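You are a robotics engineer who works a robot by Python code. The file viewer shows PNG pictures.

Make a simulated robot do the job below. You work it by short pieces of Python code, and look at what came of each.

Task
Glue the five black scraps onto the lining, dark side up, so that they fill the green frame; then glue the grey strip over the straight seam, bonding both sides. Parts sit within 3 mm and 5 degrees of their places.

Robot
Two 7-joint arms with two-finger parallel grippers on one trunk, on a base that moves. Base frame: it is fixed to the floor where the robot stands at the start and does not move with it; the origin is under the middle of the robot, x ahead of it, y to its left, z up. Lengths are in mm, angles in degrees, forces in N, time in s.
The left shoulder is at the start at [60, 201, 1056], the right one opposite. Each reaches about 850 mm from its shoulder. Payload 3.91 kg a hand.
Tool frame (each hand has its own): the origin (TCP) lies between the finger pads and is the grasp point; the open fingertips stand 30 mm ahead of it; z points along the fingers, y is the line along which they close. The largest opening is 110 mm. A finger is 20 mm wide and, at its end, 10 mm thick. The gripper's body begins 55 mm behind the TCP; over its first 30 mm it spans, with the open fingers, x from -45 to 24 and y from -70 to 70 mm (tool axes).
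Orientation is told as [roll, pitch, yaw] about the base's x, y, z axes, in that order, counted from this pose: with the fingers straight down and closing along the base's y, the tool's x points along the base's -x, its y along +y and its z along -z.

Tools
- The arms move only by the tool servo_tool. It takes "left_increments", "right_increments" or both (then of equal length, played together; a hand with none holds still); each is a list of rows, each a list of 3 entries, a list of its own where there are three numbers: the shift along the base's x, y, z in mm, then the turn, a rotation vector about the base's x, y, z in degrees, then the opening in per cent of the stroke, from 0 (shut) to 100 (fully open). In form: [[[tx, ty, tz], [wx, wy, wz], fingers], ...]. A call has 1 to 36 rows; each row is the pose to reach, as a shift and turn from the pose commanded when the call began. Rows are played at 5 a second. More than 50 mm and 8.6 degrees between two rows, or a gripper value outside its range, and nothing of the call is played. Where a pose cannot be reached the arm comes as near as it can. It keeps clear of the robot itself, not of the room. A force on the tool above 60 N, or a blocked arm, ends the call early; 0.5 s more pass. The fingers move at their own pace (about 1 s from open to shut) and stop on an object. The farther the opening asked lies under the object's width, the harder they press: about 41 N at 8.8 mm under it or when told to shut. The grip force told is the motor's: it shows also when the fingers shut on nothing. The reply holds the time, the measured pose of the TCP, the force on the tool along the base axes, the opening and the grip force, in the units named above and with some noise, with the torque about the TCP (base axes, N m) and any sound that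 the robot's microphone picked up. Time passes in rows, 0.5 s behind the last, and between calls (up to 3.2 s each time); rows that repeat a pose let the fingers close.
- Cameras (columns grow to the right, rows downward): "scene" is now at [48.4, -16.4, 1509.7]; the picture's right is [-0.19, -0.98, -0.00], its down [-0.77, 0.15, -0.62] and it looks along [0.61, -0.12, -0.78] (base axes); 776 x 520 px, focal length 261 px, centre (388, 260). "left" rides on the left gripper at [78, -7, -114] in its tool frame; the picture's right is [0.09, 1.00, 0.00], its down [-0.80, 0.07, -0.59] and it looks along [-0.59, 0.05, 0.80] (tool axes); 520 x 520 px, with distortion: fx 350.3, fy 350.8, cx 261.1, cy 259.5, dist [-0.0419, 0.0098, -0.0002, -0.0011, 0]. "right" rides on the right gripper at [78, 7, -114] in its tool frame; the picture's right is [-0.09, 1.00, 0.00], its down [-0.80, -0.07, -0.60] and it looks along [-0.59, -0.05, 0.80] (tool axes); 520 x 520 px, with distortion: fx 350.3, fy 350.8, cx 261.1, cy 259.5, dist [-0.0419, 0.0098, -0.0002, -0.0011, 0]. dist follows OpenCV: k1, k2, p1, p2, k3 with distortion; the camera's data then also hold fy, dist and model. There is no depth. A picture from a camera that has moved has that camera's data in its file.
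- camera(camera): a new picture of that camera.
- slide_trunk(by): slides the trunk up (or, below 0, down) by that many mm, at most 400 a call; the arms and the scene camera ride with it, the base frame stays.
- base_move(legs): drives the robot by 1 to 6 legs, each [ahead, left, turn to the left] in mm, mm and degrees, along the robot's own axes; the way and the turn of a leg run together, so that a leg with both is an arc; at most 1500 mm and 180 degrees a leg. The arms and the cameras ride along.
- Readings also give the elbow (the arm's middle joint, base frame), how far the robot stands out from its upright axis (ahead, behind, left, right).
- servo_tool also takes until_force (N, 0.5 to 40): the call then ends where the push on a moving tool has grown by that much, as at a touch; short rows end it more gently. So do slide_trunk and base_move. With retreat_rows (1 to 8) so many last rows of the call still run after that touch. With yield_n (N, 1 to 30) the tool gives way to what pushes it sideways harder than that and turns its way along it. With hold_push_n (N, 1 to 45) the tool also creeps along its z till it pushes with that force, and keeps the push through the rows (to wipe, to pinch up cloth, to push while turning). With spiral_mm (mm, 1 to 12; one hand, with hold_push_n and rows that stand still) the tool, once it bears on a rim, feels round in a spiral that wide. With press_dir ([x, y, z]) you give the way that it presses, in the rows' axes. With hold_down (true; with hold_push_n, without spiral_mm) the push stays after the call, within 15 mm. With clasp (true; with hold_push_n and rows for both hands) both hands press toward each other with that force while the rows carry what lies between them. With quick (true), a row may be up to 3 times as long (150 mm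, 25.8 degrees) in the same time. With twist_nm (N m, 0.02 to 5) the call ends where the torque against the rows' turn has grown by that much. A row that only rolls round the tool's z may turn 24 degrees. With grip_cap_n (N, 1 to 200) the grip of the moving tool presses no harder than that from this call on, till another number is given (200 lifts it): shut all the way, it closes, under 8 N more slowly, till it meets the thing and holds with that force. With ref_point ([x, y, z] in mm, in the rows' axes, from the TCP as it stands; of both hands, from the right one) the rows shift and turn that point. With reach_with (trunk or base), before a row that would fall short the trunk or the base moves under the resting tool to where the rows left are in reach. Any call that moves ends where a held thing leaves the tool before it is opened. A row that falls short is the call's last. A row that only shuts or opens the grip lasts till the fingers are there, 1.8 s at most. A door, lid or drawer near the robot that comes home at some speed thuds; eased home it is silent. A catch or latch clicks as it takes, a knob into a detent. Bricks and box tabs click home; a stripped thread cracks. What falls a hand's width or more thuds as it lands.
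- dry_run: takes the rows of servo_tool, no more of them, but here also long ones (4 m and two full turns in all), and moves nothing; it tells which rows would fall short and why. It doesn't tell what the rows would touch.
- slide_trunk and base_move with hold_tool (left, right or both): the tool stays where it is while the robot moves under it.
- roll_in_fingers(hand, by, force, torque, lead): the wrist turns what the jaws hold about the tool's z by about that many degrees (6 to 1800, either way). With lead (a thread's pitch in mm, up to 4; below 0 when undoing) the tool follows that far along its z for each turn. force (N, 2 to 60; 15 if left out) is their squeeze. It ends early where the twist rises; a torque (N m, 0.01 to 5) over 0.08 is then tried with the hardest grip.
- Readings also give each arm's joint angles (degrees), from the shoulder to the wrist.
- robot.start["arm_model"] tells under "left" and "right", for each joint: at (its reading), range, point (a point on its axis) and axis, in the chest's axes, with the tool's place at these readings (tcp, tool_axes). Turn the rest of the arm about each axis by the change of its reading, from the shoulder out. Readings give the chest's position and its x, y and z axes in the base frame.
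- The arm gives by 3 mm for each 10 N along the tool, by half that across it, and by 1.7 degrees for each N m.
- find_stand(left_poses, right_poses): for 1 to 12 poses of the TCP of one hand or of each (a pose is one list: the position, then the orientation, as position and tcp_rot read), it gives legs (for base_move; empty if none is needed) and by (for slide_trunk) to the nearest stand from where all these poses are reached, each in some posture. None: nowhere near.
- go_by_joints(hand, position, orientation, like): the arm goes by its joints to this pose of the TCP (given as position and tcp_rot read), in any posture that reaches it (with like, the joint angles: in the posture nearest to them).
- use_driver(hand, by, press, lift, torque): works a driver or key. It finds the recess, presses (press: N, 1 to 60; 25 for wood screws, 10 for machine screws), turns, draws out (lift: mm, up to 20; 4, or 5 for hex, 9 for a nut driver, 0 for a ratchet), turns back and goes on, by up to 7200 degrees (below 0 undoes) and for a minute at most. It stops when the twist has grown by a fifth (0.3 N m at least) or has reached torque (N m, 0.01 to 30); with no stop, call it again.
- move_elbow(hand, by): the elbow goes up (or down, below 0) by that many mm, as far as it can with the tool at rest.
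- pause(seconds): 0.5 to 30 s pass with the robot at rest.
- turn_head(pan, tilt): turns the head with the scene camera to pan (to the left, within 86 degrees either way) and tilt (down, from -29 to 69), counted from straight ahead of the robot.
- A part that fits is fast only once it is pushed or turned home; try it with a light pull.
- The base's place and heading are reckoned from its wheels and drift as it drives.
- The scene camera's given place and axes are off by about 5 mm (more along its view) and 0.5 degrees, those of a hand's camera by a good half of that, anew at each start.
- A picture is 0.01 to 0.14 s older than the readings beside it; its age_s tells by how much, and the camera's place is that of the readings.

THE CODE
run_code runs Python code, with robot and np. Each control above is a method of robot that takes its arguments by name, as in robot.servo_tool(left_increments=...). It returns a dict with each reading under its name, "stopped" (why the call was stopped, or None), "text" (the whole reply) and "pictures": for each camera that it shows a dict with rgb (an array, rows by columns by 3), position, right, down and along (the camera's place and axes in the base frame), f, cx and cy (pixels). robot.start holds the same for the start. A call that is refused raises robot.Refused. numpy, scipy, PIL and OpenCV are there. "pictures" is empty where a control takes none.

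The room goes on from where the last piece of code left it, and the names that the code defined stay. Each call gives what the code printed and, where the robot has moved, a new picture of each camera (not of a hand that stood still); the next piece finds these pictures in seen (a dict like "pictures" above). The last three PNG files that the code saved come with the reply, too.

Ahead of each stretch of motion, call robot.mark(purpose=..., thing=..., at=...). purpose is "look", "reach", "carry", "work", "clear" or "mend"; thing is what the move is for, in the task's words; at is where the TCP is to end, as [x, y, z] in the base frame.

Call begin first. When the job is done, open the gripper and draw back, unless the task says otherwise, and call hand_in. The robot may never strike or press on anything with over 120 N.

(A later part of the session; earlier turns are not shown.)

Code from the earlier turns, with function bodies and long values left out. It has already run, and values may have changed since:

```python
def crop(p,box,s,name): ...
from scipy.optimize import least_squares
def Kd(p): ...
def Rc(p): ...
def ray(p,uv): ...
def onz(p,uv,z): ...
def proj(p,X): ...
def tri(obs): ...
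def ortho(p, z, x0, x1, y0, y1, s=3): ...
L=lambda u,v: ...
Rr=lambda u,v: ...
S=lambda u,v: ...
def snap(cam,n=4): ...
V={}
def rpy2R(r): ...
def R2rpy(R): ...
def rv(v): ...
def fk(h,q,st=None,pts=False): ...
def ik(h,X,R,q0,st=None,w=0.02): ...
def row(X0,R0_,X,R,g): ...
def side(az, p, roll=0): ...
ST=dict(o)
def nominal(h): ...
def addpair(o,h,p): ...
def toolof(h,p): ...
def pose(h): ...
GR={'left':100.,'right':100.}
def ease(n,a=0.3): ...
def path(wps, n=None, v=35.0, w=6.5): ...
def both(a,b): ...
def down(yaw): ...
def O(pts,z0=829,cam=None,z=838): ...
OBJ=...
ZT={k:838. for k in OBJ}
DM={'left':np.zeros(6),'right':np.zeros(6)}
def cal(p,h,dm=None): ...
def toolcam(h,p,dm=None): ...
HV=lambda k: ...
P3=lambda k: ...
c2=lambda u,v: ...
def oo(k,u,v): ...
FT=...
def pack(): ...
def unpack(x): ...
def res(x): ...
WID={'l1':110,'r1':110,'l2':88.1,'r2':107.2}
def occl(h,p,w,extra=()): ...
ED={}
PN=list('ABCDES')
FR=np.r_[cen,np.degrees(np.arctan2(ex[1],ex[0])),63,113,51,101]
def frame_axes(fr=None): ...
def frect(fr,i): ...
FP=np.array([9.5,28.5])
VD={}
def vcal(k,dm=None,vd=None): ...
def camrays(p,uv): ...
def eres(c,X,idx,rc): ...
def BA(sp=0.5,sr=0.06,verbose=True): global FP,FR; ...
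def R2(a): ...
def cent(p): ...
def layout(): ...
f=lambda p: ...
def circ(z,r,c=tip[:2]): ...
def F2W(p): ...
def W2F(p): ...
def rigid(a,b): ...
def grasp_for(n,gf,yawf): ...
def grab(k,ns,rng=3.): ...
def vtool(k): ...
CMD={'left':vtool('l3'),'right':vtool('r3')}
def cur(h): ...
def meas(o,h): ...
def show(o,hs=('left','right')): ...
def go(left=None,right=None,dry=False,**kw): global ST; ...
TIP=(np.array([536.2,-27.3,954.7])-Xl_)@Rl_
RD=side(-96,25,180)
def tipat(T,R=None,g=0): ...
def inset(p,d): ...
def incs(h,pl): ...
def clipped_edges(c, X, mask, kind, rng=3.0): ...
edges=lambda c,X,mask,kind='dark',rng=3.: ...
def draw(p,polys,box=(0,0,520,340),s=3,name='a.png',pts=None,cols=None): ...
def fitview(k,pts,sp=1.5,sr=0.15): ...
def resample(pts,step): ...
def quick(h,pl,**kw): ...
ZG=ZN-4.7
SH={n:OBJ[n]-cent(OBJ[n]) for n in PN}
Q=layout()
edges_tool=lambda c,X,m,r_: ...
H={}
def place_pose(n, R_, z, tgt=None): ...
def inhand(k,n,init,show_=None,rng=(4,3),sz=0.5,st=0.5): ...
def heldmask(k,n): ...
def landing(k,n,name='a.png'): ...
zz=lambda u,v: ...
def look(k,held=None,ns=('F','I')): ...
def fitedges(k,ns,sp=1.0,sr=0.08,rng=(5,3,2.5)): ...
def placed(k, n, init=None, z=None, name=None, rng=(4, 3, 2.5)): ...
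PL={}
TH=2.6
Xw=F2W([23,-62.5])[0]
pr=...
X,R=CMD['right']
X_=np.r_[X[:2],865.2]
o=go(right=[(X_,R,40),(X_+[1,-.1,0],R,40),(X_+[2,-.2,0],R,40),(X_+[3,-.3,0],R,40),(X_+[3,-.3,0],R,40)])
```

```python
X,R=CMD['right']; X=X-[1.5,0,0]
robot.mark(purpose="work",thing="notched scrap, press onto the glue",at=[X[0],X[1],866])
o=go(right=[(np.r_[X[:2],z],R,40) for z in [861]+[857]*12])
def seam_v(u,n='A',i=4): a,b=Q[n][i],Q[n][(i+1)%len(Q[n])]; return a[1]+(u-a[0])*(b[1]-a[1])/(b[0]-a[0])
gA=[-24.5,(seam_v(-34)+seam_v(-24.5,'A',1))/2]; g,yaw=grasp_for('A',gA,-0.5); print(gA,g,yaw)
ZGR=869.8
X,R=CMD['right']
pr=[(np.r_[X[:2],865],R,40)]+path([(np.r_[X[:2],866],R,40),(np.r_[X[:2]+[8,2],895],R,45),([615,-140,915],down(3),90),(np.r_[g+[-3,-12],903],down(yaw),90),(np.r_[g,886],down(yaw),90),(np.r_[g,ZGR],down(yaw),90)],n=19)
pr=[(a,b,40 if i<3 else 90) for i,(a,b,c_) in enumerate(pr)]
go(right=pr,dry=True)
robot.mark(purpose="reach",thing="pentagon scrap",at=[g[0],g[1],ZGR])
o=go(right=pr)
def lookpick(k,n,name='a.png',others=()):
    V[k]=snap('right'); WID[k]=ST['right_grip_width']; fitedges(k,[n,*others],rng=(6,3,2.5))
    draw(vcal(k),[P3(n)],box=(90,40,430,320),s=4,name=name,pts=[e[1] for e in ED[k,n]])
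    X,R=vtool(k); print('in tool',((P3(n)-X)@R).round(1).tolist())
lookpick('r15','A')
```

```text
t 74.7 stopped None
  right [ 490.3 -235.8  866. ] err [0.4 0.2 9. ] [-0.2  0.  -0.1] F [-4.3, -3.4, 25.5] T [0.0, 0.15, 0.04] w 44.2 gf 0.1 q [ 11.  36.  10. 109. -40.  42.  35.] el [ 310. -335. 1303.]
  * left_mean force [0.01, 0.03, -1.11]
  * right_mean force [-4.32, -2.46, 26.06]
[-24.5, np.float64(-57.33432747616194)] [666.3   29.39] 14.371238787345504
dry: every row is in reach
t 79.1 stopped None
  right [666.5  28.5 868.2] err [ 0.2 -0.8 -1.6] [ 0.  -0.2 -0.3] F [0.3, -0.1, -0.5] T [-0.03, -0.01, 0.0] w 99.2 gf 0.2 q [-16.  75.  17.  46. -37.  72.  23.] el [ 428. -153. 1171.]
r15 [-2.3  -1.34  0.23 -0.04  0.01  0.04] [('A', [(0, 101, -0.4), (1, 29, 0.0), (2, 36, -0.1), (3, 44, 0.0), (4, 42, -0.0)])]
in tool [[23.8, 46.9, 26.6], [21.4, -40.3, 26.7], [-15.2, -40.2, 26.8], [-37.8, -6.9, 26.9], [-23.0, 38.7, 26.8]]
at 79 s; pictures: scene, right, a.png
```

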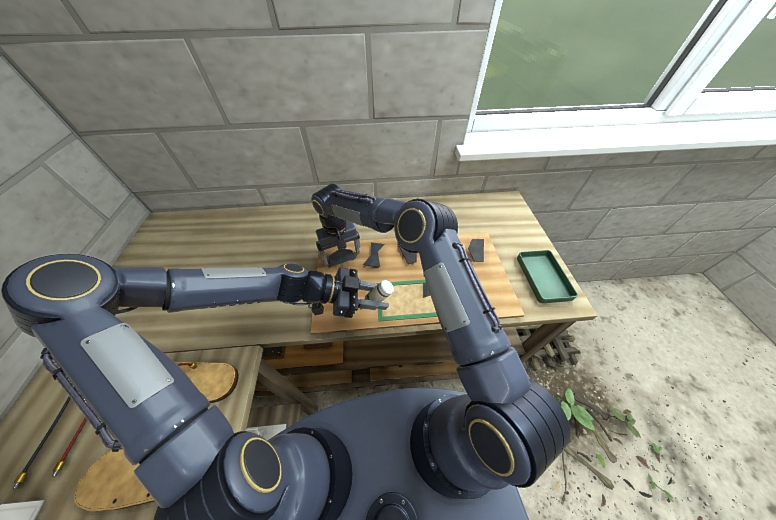

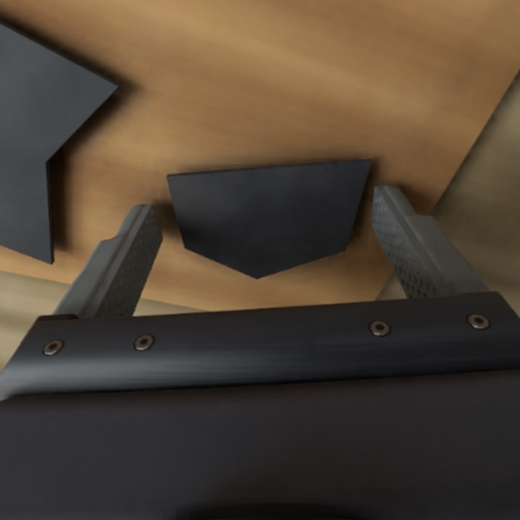

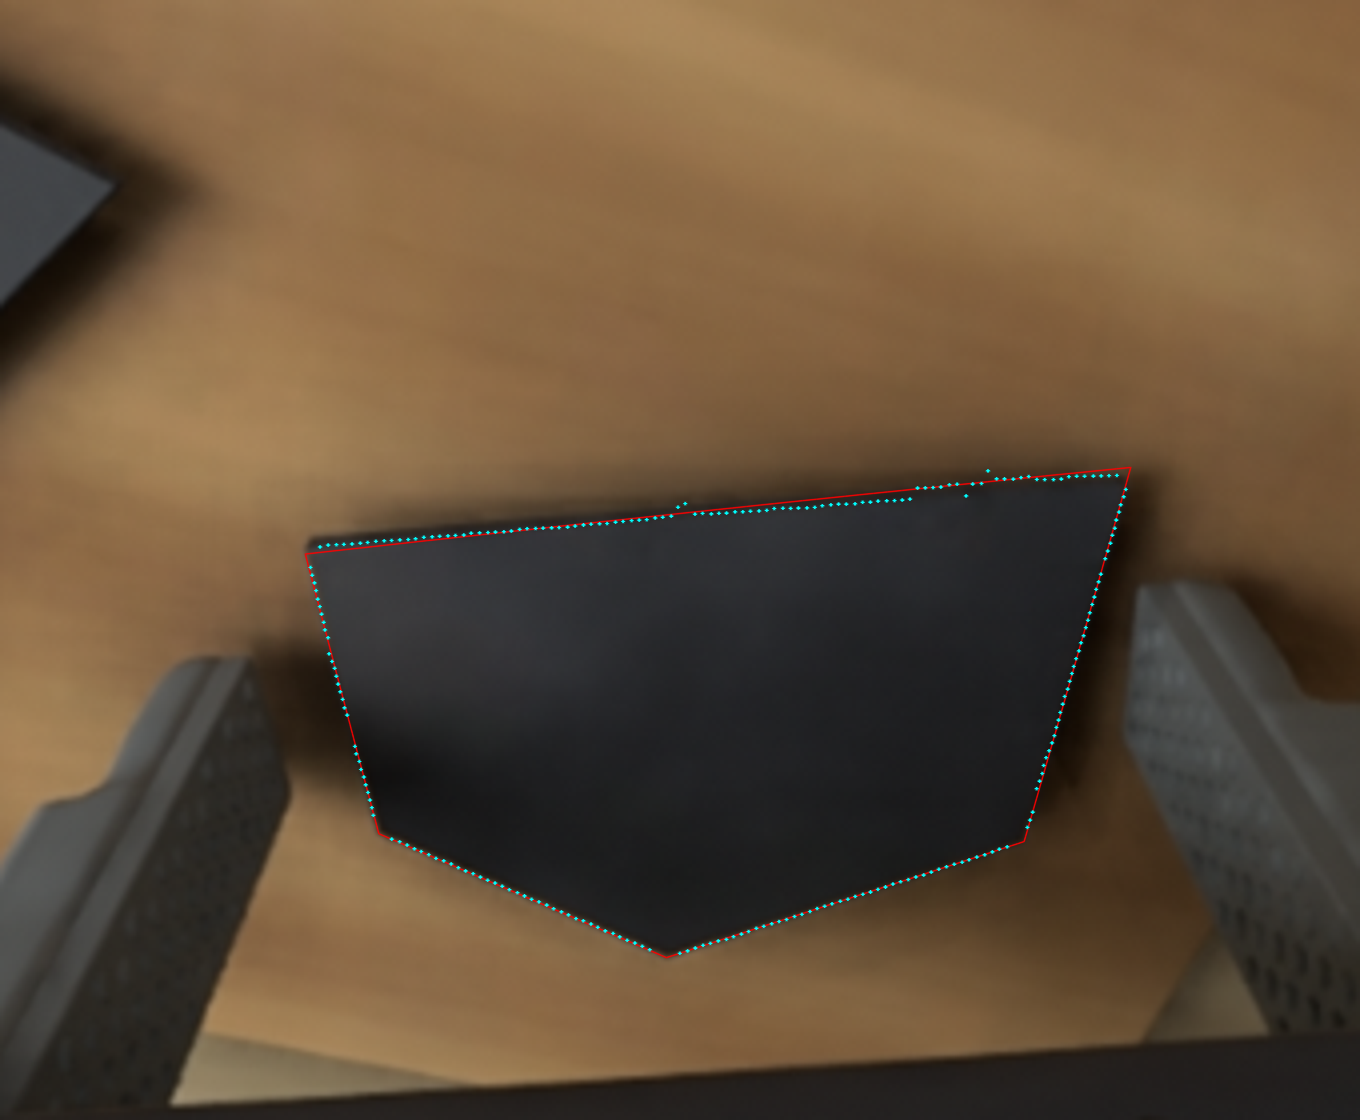

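```python
_eres=eres
def peres(c,X,idx,rc,dz):
    sg=np.sign(np.sum(X[:,0]*np.roll(X[:,1],-1)-np.roll(X[:,0],-1)*X[:,1])); d=np.roll(X,-1,0)-X
    face=(np.sum(sg*np.c_[d[:,1],-d[:,0]]*(c['position']-X)[:,:2],1)>0)[idx]
    a=_eres(c,X,idx,rc); b=_eres(c,X+[0,0,dz],idx,rc); return np.where(face&(np.abs(b)<np.abs(a)),b,a)
def BA(sp=0.9,sr=0.08,verbose=False):
    global FR,FP
    ks=sorted(set(k for k,n in ED if len(ED[k,n])))
    E={a:(np.array([e[0] for e in b]),camrays(V[a[0]],[e[1] for e in b])) for a,b in ED.items() if len(b)}
    x0=np.r_[DM['left'],DM['right'],ZT['A'],ZT['F'],ZT['S'],FP,FR,np.concatenate([OBJ[n].ravel() for n in PN]),np.concatenate([VD.get(k,np.zeros(6)) for k in ks])]
    def un(x):
        dm={'left':x[:6],'right':x[6:12]}; zt={n:x[12] for n in PN}; zt['F']=zt['I']=x[13]; zt['S']=x[14]; fp=x[15:17]; fr=x[17:24]; ob={'F':frect(fr,0),'I':frect(fr,1)}; i=24
        for n in PN: m=OBJ[n].size; ob[n]=x[i:i+m].reshape(-1,2); i+=m
        return dm,zt,fp,fr,ob,{k:x[i+6*j:i+6*j+6] for j,k in enumerate(ks)}
    def f(x,rep=False):
        dm,zt,fp,fr,ob,vd=un(x); cams={k:vcal(k,dm[HV(k)],vd[k]) for k in ks}; r=[]
        for (k,n),(idx,rc) in E.items():
            X=np.c_[ob[n],np.full(len(ob[n]),zt[n])]
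            e=_eres(cams[k],X,idx,rc) if n in 'FI' else peres(cams[k],X,idx,rc,-TH if n!='S' else -1.5)
            if rep and n in verbose: print(k,n,[round(float(np.median(e[idx==i])),1) for i in np.unique(idx)],end='; ')
            e=np.sign(e)*np.sqrt(2*0.25*(np.sqrt(1+e*e/0.25)-1))
            r.append(e/0.3/np.sqrt(np.maximum(np.bincount(idx)[idx]/2,1)))
        for h in FT:
            c=toolcam(h,V[h[0]+'1'],dm[h])
            for X,uv in FT[h]: r.append((proj(c,[np.sign(X[0])*fp[0],X[1],fp[1]])[0]-uv)/0.4)
            r.append(dm[h][:3]/2.5); r.append(dm[h][3:]/0.3)
        r.append((dm['right'][:3]-DM['right'][:3])/0.02); r.append((dm['left'][:3]-DM['left'][:3])/0.02); r.append([(zt['F']-ZT['F'])/0.02,(zt['S']-841)/3])
        r.append((fp-[10,30])/[1,1.5])
        for k in ks: r.append(vd[k]/np.r_[[sp]*3,[sr]*3])
        for n in PN: r.append((ob[n]-OBJ[n]).ravel()/10)
        return np.concatenate(r)
    sol=least_squares(f,x0,x_scale='jac',max_nfev=25); dm,zt,FP,FR,ob,vd=un(sol.x)
    DM.update(dm); ZT.update(zt); OBJ.update(ob); VD.update(vd)
    if verbose: f(sol.x,True)
    print('\nDM',dm,'z',zt['A'],zt['F'],zt['S'],'FR',FR,'cost',sol.cost)
ED['l1','A']=[e for e in ED['l1','A'] if e[0]!=0]; ED['r1','D']=[e for e in ED['r1','D'] if e[0]!=0]
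for k in ('r8','r9','r10','r11','r12','r13','l9'):
    for n in 'FI': ED.pop((k,n),None)
# long edge: start from the top-face corners
c=vcal('r15'); OBJ['A'][:2]=onz(c,[[90+1129/4-.5,40+480/4-.5],[90+306/4-.5,40+547/4-.5]],ZT['A'])[:,:2]
grab('r15',['A'],2.5); grab('r15',['B'],5); BA(); grab('r15',['A','B'],2.5); BA(verbose='AB')
def relayout():
    global Q,SH
    SH={n:OBJ[n]-cent(OBJ[n]) for n in PN}; Qn=layout()
    for n in Qn:
        if n not in PL: Q[n]=Qn[n]+cent(Qn[n])*[0.01 if n in 'AD' else 0,0.005]
        NOM[n]=Qn[n]
NOM={}; relayout()
X,R=vtool('r15'); print(X,VD['r15'],'in tool',((P3('A')-X)@R).round(1).tolist()); print(Q['A'].round(1).tolist(),Q['D'].round(1).tolist())
draw(vcal('r15'),[P3('A'),P3('B')],box=(0,0,430,320),s=3,name='a.png',pts=[e[1] for n in 'AB' for e in ED['r15',n]])
```

```text
DM {'left': array([ 1.57,  0.24, -3.56,  0.16,  0.05, -0.13]), 'right': array([ 1.39, -1.73,  0.32, -0.11, -0.33, -0.19])} z 841.5950321647684 834.2044611332711 840.8610909692112 FR [ 472.32 -170.92   -6.09   62.66  112.58   51.04  100.99] cost 108.87120635613785
l1 A [0.1, 0.1, -0.1, 0.0]; l1 B [0.2, -0.0, -0.0, 0.1, 0.4, 0.1]; r1 B [0.0, -0.1]; l2 A [-0.1, 0.1, -0.0]; l2 B [0.2, 0.1, -0.0, 0.0, -0.0, 0.0]; l3 B [-0.0, 0.0, -0.0, -0.1, 0.0]; r15 A [0.1, -0.2, -0.0, 0.0, 0.0]; r15 B [-0.1, -0.0, 0.1, -0.1]; 
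DM {'left': array([ 1.57,  0.25, -3.56,  0.16,  0.05, -0.13]), 'right': array([ 1.39, -1.73,  0.32, -0.11, -0.33, -0.19])} z 841.5936967723162 834.2037042867503 840.9903006344425 FR [ 472.33 -170.92   -6.09   62.66  112.58   51.04  100.99] cost 108.81033249833034
[ -24.06  -57.39  -13.83   25.07  -63.32   71.11    2.3     1.42   14.11    2.5    42.67 -159.88   -1.6    80.08   -8.65    1.81    0.94] 
 [-0.19  0.04  0.06 -0.    0.13 -0.14 -0.06 -0.09 -0.49  0.91  0.01  0.03  0.54 -0.02 -0.02 -0.01  0.7  -0.99 -0.32 -0.14 -0.08  0.13  0.07 -0.1   0.02 -0.16
  0.07  0.01  0.   -0.04 -0.24 -0.33  0.27  0.39  0.18  0.08 -0.03 -0.19]
[665.    27.29 867.81] [-1.47 -0.9  -0.26 -0.01  0.02 -0.06] in tool [[22.4, 46.5, 26.1], [22.4, -40.1, 26.2], [-14.6, -40.2, 26.3], [-37.3, -6.9, 26.3], [-22.7, 38.3, 26.3]]
[[-49.6, -12.7], [-49.4, -99.4], [-12.5, -99.5], [10.2, -66.0], [-4.4, -21.0]] [[-10.6, -99.3], [49.6, -99.8], [49.9, -30.7], [-2.8, -20.9], [12.0, -66.0]]
at 79 s; pictures: a.png
```

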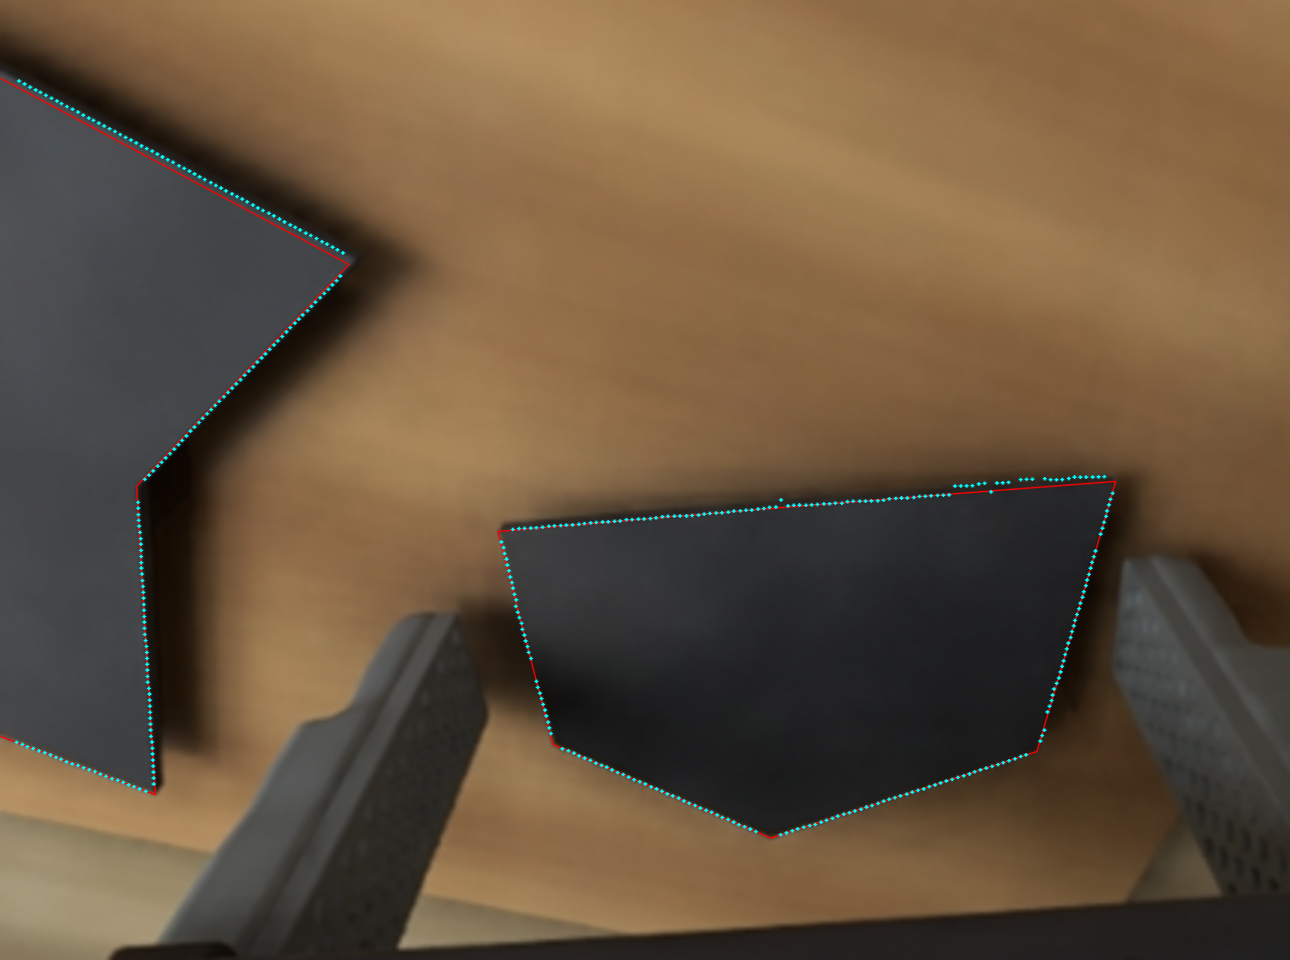

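```python
def grip_adjust(k,n,dx,dy,top=28.3,cap=12,g0=None):
    Xv,Rv=vtool(k); T=(P3(n)-Xv)@Rv; dz=T[:,2].mean()-top
    X,R=CMD['right']; Xg=X+R@[dx,dy,dz]
    o=go(right=[(Xg,R,GR['right']),(Xg,R,GR['right']),(Xg,R,0),(Xg,R,0)],grip_cap_n=cap)
    CMD['right']=(0.5*(Xg+Xv+R@[dx,dy,dz]),R)
    return T-[dx,dy,dz]
robot.mark(purpose="reach",thing="pentagon scrap",at=[668,31,870])
T=grip_adjust('r15','A',-3,2)
V['r16']=snap('right'); WID['r16']=ST['right_grip_width']; H['A']=inhand('r16','A',T,show_='a.png',sz=1); print(H['A'])
def spheres(h,X,R,q):
    q,e=ik(h,X,R,q); _,_,p=fk(h,q,None,True); S=[]
    for a,b,r in ((p[1],p[3],62),(p[3],p[5],55),(p[5],X-R[:,2]*90,48)):
        S+=[np.r_[a+(b-a)*t,r] for t in np.linspace(0,1,7)]
    S+=[np.r_[X+R@[-8,y,-78],36] for y in (-45,0,45)]+[np.r_[X+R@[90,0,-125],24]]+[np.r_[X+R@[0,y,z],16] for y in ((-25,25) if h=='left' else (-55,55)) for z in (-30,0,20)]
    if h=='left': S+=[np.r_[X+R@TIP*t,21] for t in (-0.6,-0.2,0.3,0.8)]
    else: S+=[np.r_[X+R@[x,0,28],25] for x in (-20,20)]
    return np.array(S),q
def clearance(pl,pr):
    pl,pr=both(pl,pr); ql,qr=np.array(ST['left_joint angles']),np.array(ST['right_joint angles']); out=[]
    for a,b in zip(pl,pr):
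        A,ql=spheres('left',a[0],a[1],ql); B,qr=spheres('right',b[0],b[1],qr)
        out.append((np.linalg.norm(A[:,None,:3]-B[None,:,:3],axis=2)-A[:,None,3]-B[None,:,3]).min())
    print('clearance',np.round(out).astype(int).tolist())
loopA=[[-39.5,-25],[-39.5,-89],[-17.5,-89.5],[-0.5,-65.5],[-12,-29.5],[-27,-27],[-22,-55]]
def to_start(p):
    T_=CMD['left'][0]+RD@TIP; s=np.r_[F2W(p)[0],ZG]
    return path([cur('left'),tipat(s+[0,22,24]),tipat(s+[0,2,7]),tipat(s)],v=26)
X,R=CMD['right']
pl=to_start(loopA[0]); pr=path([cur('right'),(X+[-1,-2,25],R,0),([655,0,915],down(10),0)],n=8)
lp=[tipat(np.r_[F2W(p)[0],ZG]) for p in resample(loopA,6.3)]; print(len(pl),len(lp))
clearance(pl+lp[::3],pr)
```

```text
t 82.5 stopped None
  right [668.4  30.9 870.8] err [-0.3 -1.2 -1.1] [-0.1  0.1 -0.3] F [-0.5, -0.3, -0.1] T [0.0, -0.01, 0.0] w 80.2 gf 8.6 q [-17.  76.  17.  44. -37.  74.  23.] el [ 426. -150. 1170.]
  * left_mean force [0.01, -0.02, -0.83]
  * right_mean force [-0.03, -0.01, -0.08]
inhand A [-4.61 -0.44  0.   -0.   -0.    3.94] [(1, 2, -0.0)]
[[ 17.53  45.94  28.19]
 [ 23.4  -40.53  28.23]
 [-13.41 -43.19  28.34]
 [-38.42 -11.44  28.4 ]
 [-26.94  34.57  28.33]]
10 31
clearance [32, 39, 54, 58, 53, 49, 48, 46, 47, 48, 48, 49, 46, 47, 36, 26, 22, 24, 30, 37, 36]
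at 83 s; pictures: scene, right, a.png
```

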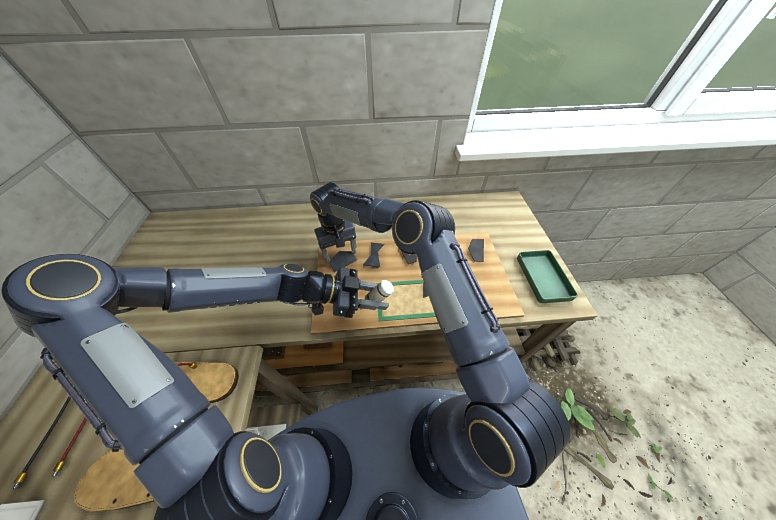

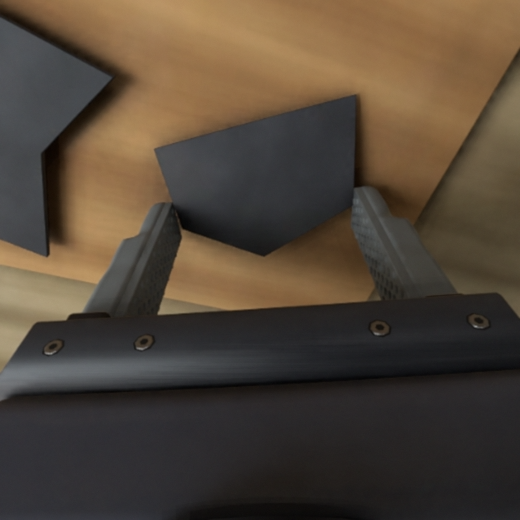

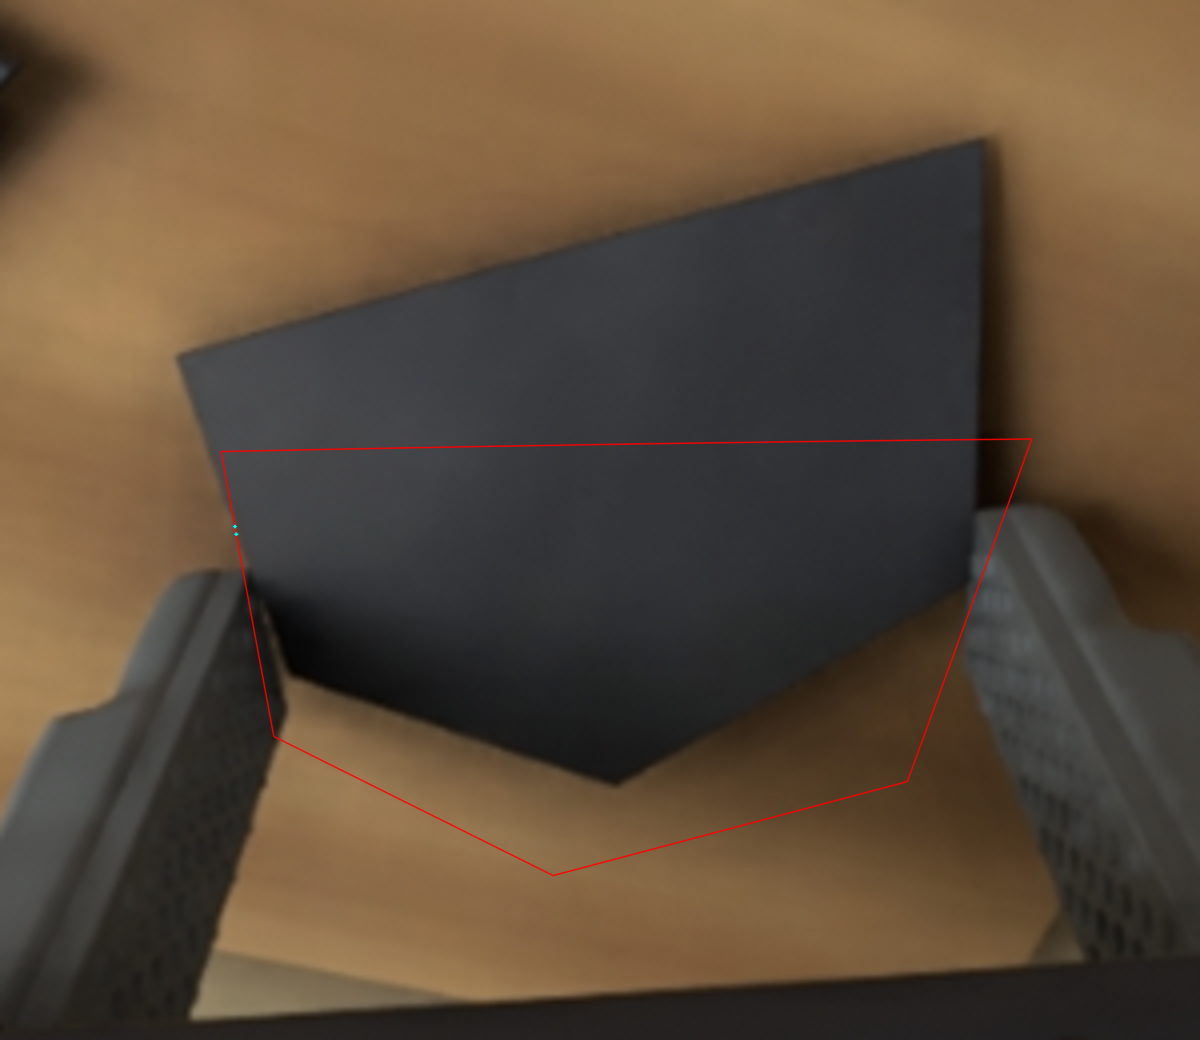

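```python
def corners_fit(k,n,uvs,T0,sz=2,st=3):
    c=toolcam(HV(k),V[k]); c0=T0.mean(0); T=lambda x:(T0-c0)@rv(x[3:]).T+c0+x[:3]
    ii=[i for i,u in enumerate(uvs) if u is not None]; U=np.array([uvs[i] for i in ii])
    s=least_squares(lambda x:np.r_[((proj(c,T(x))[ii]-U)/0.5).ravel(),x[2]/sz,x[3]/st,x[4]/st],np.zeros(6)); print(s.x,s.fun[:-3]*.5); return T(s.x)
cc=lambda u,v:np.array([110+u/4-.5,60+v/4-.5])
T1=corners_fit('r16','A',[cc(985,138),cc(177,356),cc(291,675),cc(616,786),cc(970,583)],T); print(T1)
V['r17']=snap('right'); WID['r17']=80; print(np.abs(V['r17']['rgb'].astype(int)-V['r16']['rgb']).max())
T2=inhand('r17','A',T1,show_='a.png',sz=2,st=3); print(T2)
crop(V['r17'],(135,180,205,250),12,'b.png'); crop(V['r17'],(325,160,395,230),12,'c.png')
```

```text
[ 14.15   1.77   0.98   0.98 -12.22  -9.5 ] [ 0.29  0.05 -0.1   0.42 -0.09 -0.11 -0.24 -0.33  0.1  -0.08]
[[ 46.2   40.96  36.73]
 [ 32.07 -44.5   33.77]
 [ -3.54 -38.51  26.15]
 [-20.08  -1.81  22.59]
 [  1.31  40.26  27.14]]
5
inhand A [ 0.14 -0.22 -0.64 -1.23 -0.56 -0.86] [(0, 102, -0.2), (1, 22, 0.0), (2, 39, -0.0), (3, 19, 0.0), (4, 42, 0.0)]
[[ 46.89  40.37  35.56]
 [ 31.51 -44.92  34.27]
 [ -3.93 -38.57  26.17]
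 [-19.88  -1.71  21.66]
 [  2.1   40.13  25.53]]
at 83 s; pictures: a.png, b.png, c.png
```

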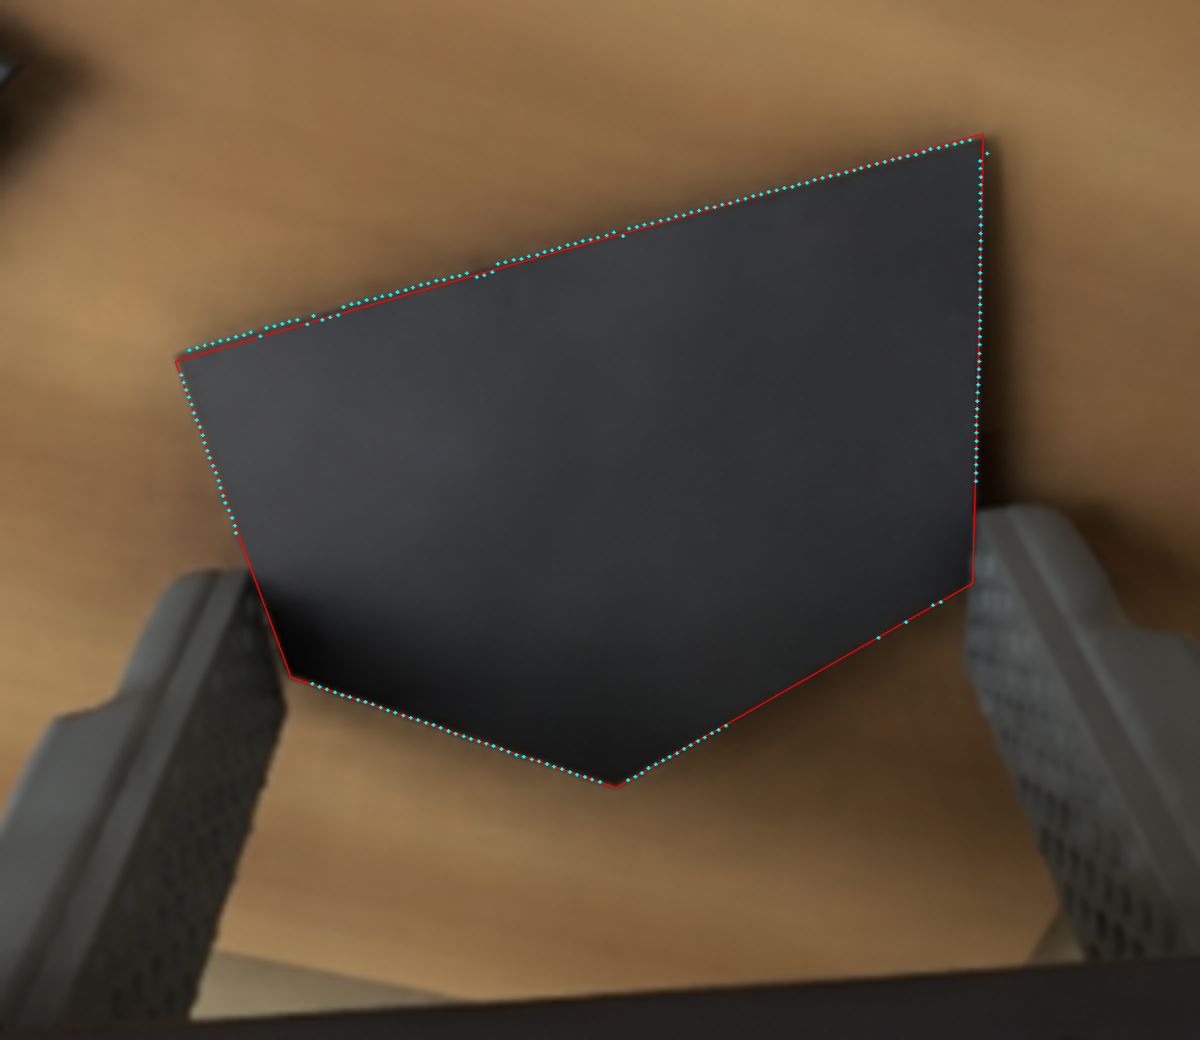

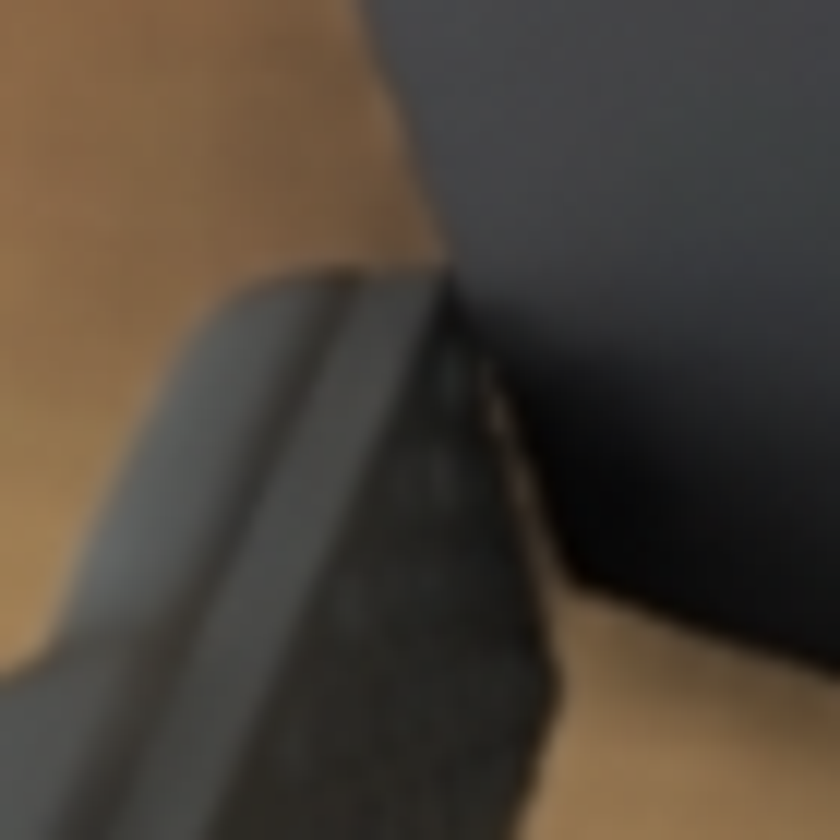

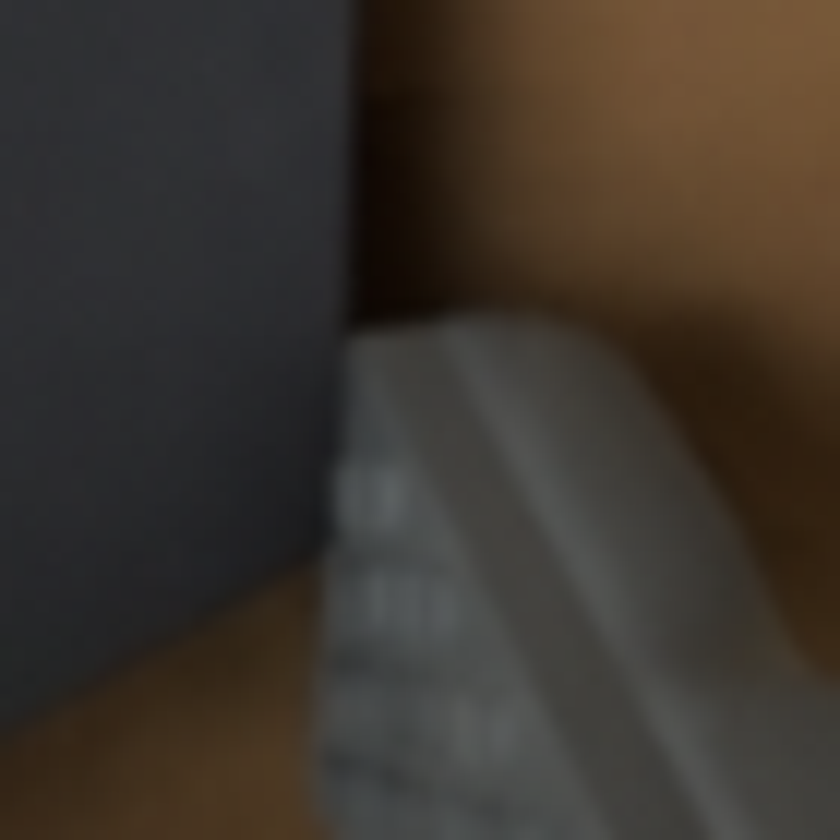

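```python
dcom=cent(T2[:,:2])-cent(T[:,:2]); print(cent(T2[:,:2]),cent(T[:,:2]),dcom)
X,R=CMD['right']; Xb=X+R@[-dcom[0]-1,-dcom[1],-0.4]
robot.mark(purpose="mend",thing="pentagon scrap, back onto its block",at=list(Xb))
o=go(right=path([cur('right'),(Xb,R,0)],n=7))
V['r18']=snap('right'); crop(V['r18'],(110,60,410,320),3,'a.png')
```

```text
[14.74  0.53] [ 0.21 -0.43] [14.53  0.96]
t 84.2 stopped None
  right [683.3  33.9 872. ] err [-0.1 -0.   0.8] [-0.1  0.2 -0.3] F [0.3, 0.2, 0.1] T [-0.01, -0.01, 0.01] w 80.1 gf 8.0 q [-18.  79.  17.  36. -36.  77.  20.] el [ 429. -138. 1148.]
at 84 s; pictures: scene, right, a.png
```

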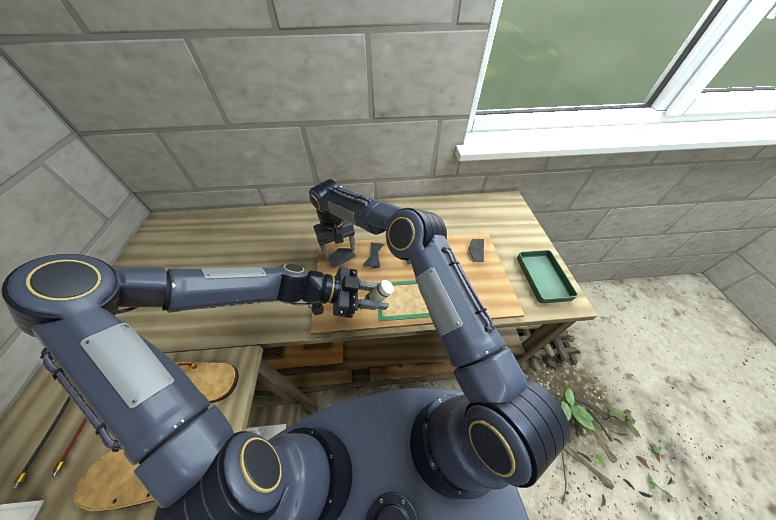

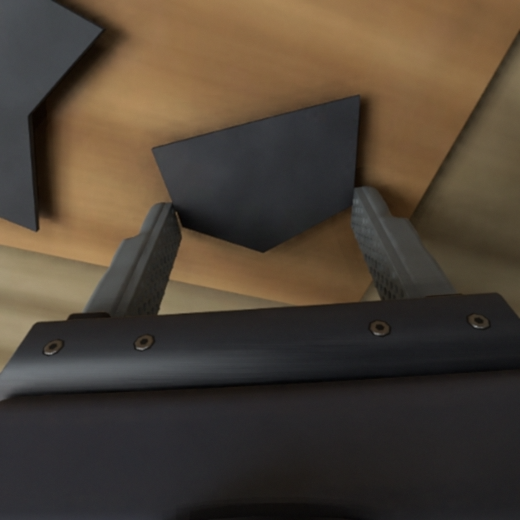

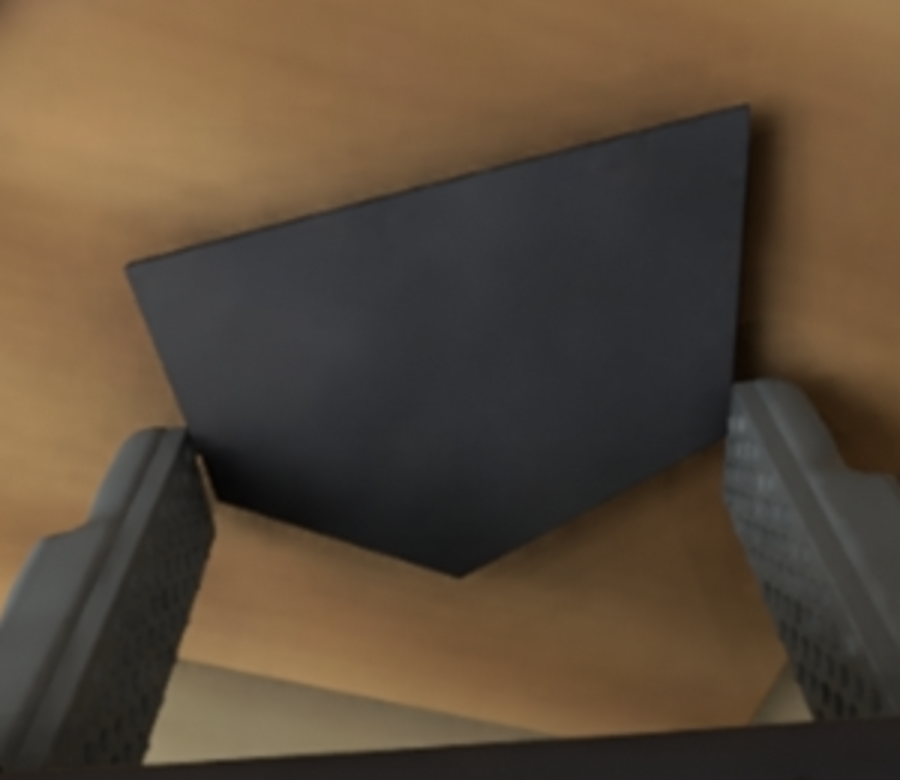

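```python
WID['r18']=80; cc3=lambda u,v:np.array([110+u/3-.5,60+v/3-.5])
T1=corners_fit('r18','A',[cc3(750,105),cc3(126,266),cc3(218,501),cc3(461,578),cc3(728,438)],T,st=6)
T3=inhand('r18','A',T1,sz=2,st=3); print(T3)
fitedges('r18',['B'],rng=(6,3,2.5)); X,R=vtool('r18'); W=X+T3@R.T; print(W,cent(W[:,:2]),cent(OBJ['A']))
```

```text
[14.67  1.76  0.07 -0.11 -5.99 -9.19] [ 0.26 -0.08  0.13  0.41 -0.   -0.44 -0.36  0.45 -0.1  -0.34]
inhand A [-0.13 -0.2  -0.42 -0.4   1.1  -0.26] [(0, 105, -0.0), (1, 22, 0.0), (2, 38, -0.0), (3, 29, -0.0), (4, 40, 0.0)]
[[ 47.22  40.84  30.13]
 [ 32.9  -44.65  30.46]
 [ -3.4  -38.74  27.39]
 [-20.29  -2.08  25.37]
 [  1.47  40.03  26.4 ]]
r18 [-0.01 -2.11 -2.48  0.01  0.06  0.06] [('B', [(0, 22, 0.2), (3, 16, 0.0), (4, 56, -0.4), (5, 54, 0.3)])]
[[626.92  59.52 839.59]
 [661.74 -19.85 839.3 ]
 [695.5   -5.23 842.21]
 [702.91  34.46 844.13]
 [671.49  69.95 843.13]] [668.   28.4] [667.41  29.5 ]
at 84 s; pictures: none, as the robot has not moved
```

```python
th,t=rigid(OBJ['A'],W[:,:2]); OBJA0=OBJ['A'].copy(); 
AW=OBJ['A']@R2(th).T+t
def grasp_on(poly,n,gf,yawf):
    th,t=rigid(F2W(Q[n]),poly); return R2(th)@F2W(gf)[0]+t,(FR[2]+yawf+th+180)%360-180
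gA=[-24.5,(seam_v(-34)+seam_v(-24.5,'A',1))/2]; g,yaw=grasp_on(AW,'A',gA,0); print(g,yaw)
Xc,Rc_=CMD['right']; off=Xc-X; print(off)
tgt=np.r_[g,867.6]+off*0.6
robot.mark(purpose="mend",thing="pentagon scrap, grip anew",at=list(tgt))
pr=[(Xc,Rc_,92),(Xc,Rc_,92)]+path([(Xc,Rc_,92),(tgt,down(yaw),92)],n=5)
o=go(right=pr)
V['r19']=snap('right'); WID['r19']=o['right_grip_width']
X,R=toolof('right',V['r19']); T0=(np.c_[AW,[ZT['A']]*5]-X)@R
T4=inhand('r19','A',T0,sz=1.5,st=1,rng=(8,4,3),show_='a.png'); print(T4)
```

```text
[667.75  28.45] 23.530673666719935
[0.52 2.39 1.69]
t 86.4 stopped None
  right [668.3  29.1 869.6] err [ 0.2 -0.8  1. ] [ 0.2 -0.1 -0.3] F [0.3, -0.1, -0.4] T [-0.03, -0.01, -0.01] w 101.3 gf 0.2 q [-16.  76.  18.  45. -38.  73.  14.] el [ 429. -151. 1164.]
inhand A [-1.35  1.6  -0.96 -0.18 -0.3   0.22] [(0, 100, 0.1), (1, 31, -0.0), (2, 37, -0.0), (3, 44, 0.1), (4, 42, -0.0)]
[[ 24.2   46.06  26.86]
 [ 24.   -40.61  26.97]
 [-12.9  -40.68  26.88]
 [-35.62  -7.26  26.77]
 [-20.96  37.83  26.75]]
at 86 s; pictures: scene, right, a.png
```

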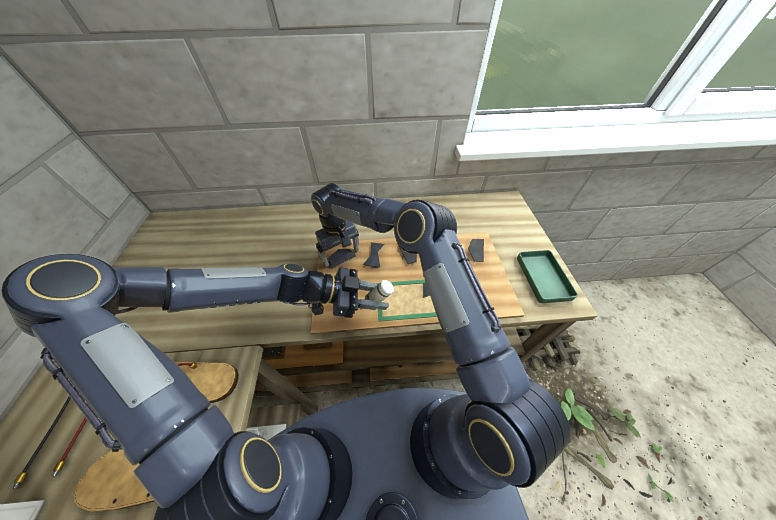

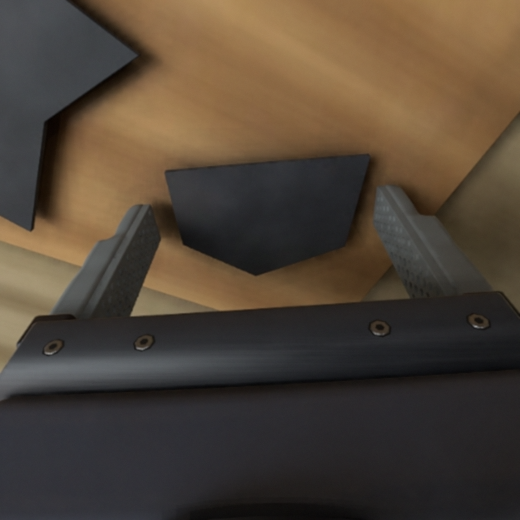

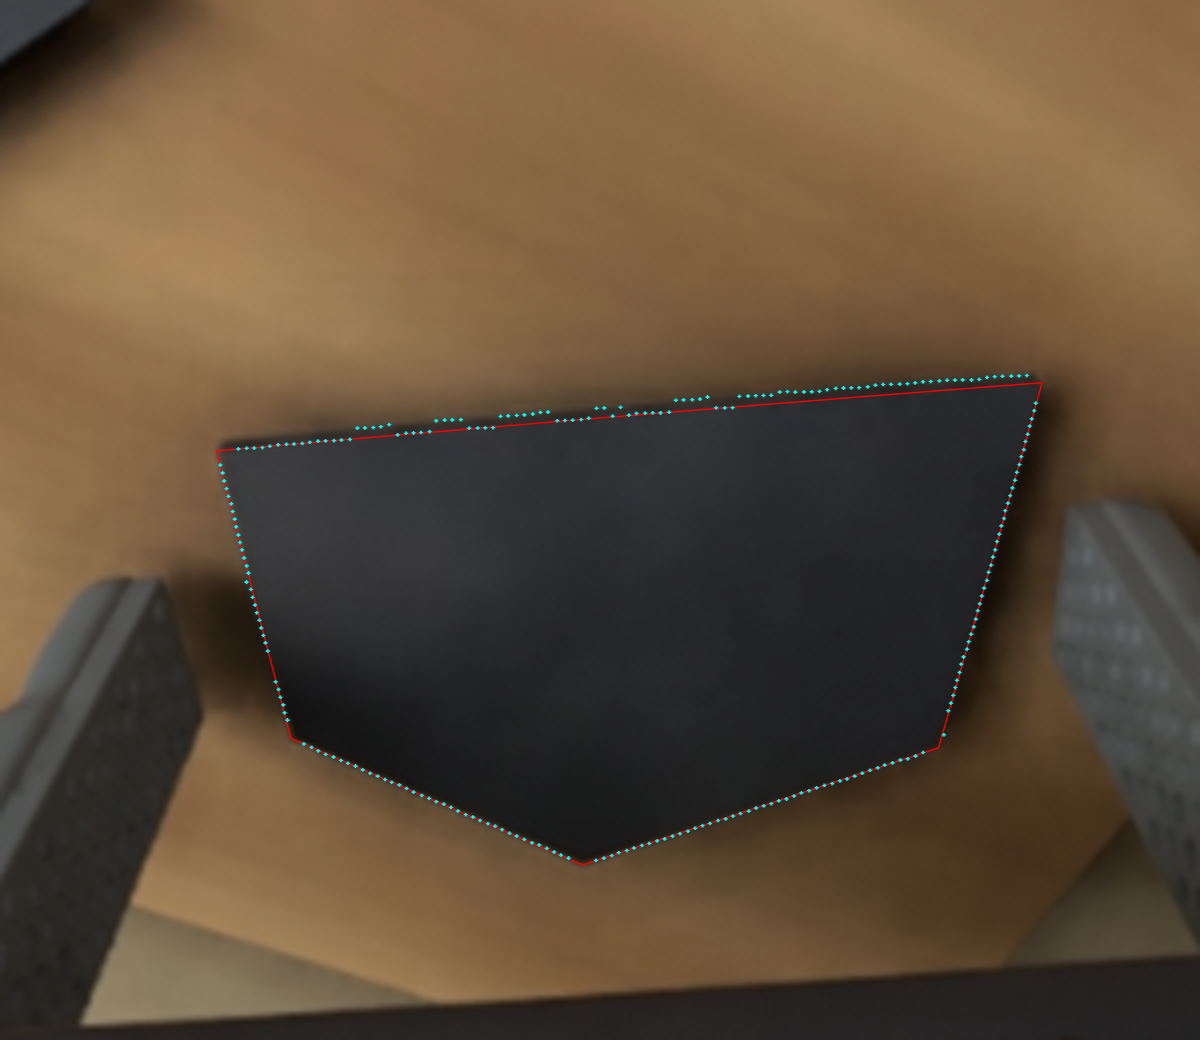

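```python
def grip(T,dx,dy,top=25.8,cap=7):
    dz=T[:,2].mean()-top; X,R=CMD['right']; Xg=X+R@[dx,dy,dz]
    o=go(right=[(Xg,R,GR['right']),(Xg,R,GR['right']),(Xg,R,0),(Xg,R,0)],grip_cap_n=cap)
    return T-[dx,dy,dz]
T=grip(T4,-1.5,1.4)
V['r20']=snap('right'); WID['r20']=ST['right_grip_width']; H['A']=inhand('r20','A',T,show_='a.png',sz=1,st=1,rng=(6,4,3)); print(H['A'])
```

```text
t 89.5 stopped None
  right [669.9  31.1 868.4] err [ 1.  -0.6  0.8] [ 0.2  0.1 -0.3] F [-0.3, 0.6, 0.8] T [0.0, 0.0, -0.03] w 82.9 gf 9.1 q [-16.  76.  18.  44. -38.  73.  14.] el [ 431. -150. 1166.]
  * left_mean force [-0.04, -0.03, -1.06]
  * right_mean force [-0.13, -0.05, 0.11]
inhand A [ 0.5   0.25  0.09  0.13 -0.17 -0.25] [(0, 102, 0.0), (1, 12, -0.0), (2, 37, 0.0), (3, 42, 0.0), (4, 18, 0.1)]
[[ 26.4   44.79  26.09]
 [ 25.82 -41.88  26.01]
 [-11.08 -41.79  25.81]
 [-33.66  -8.27  25.71]
 [-18.8   36.75  25.84]]
at 90 s; pictures: scene, right, a.png
```

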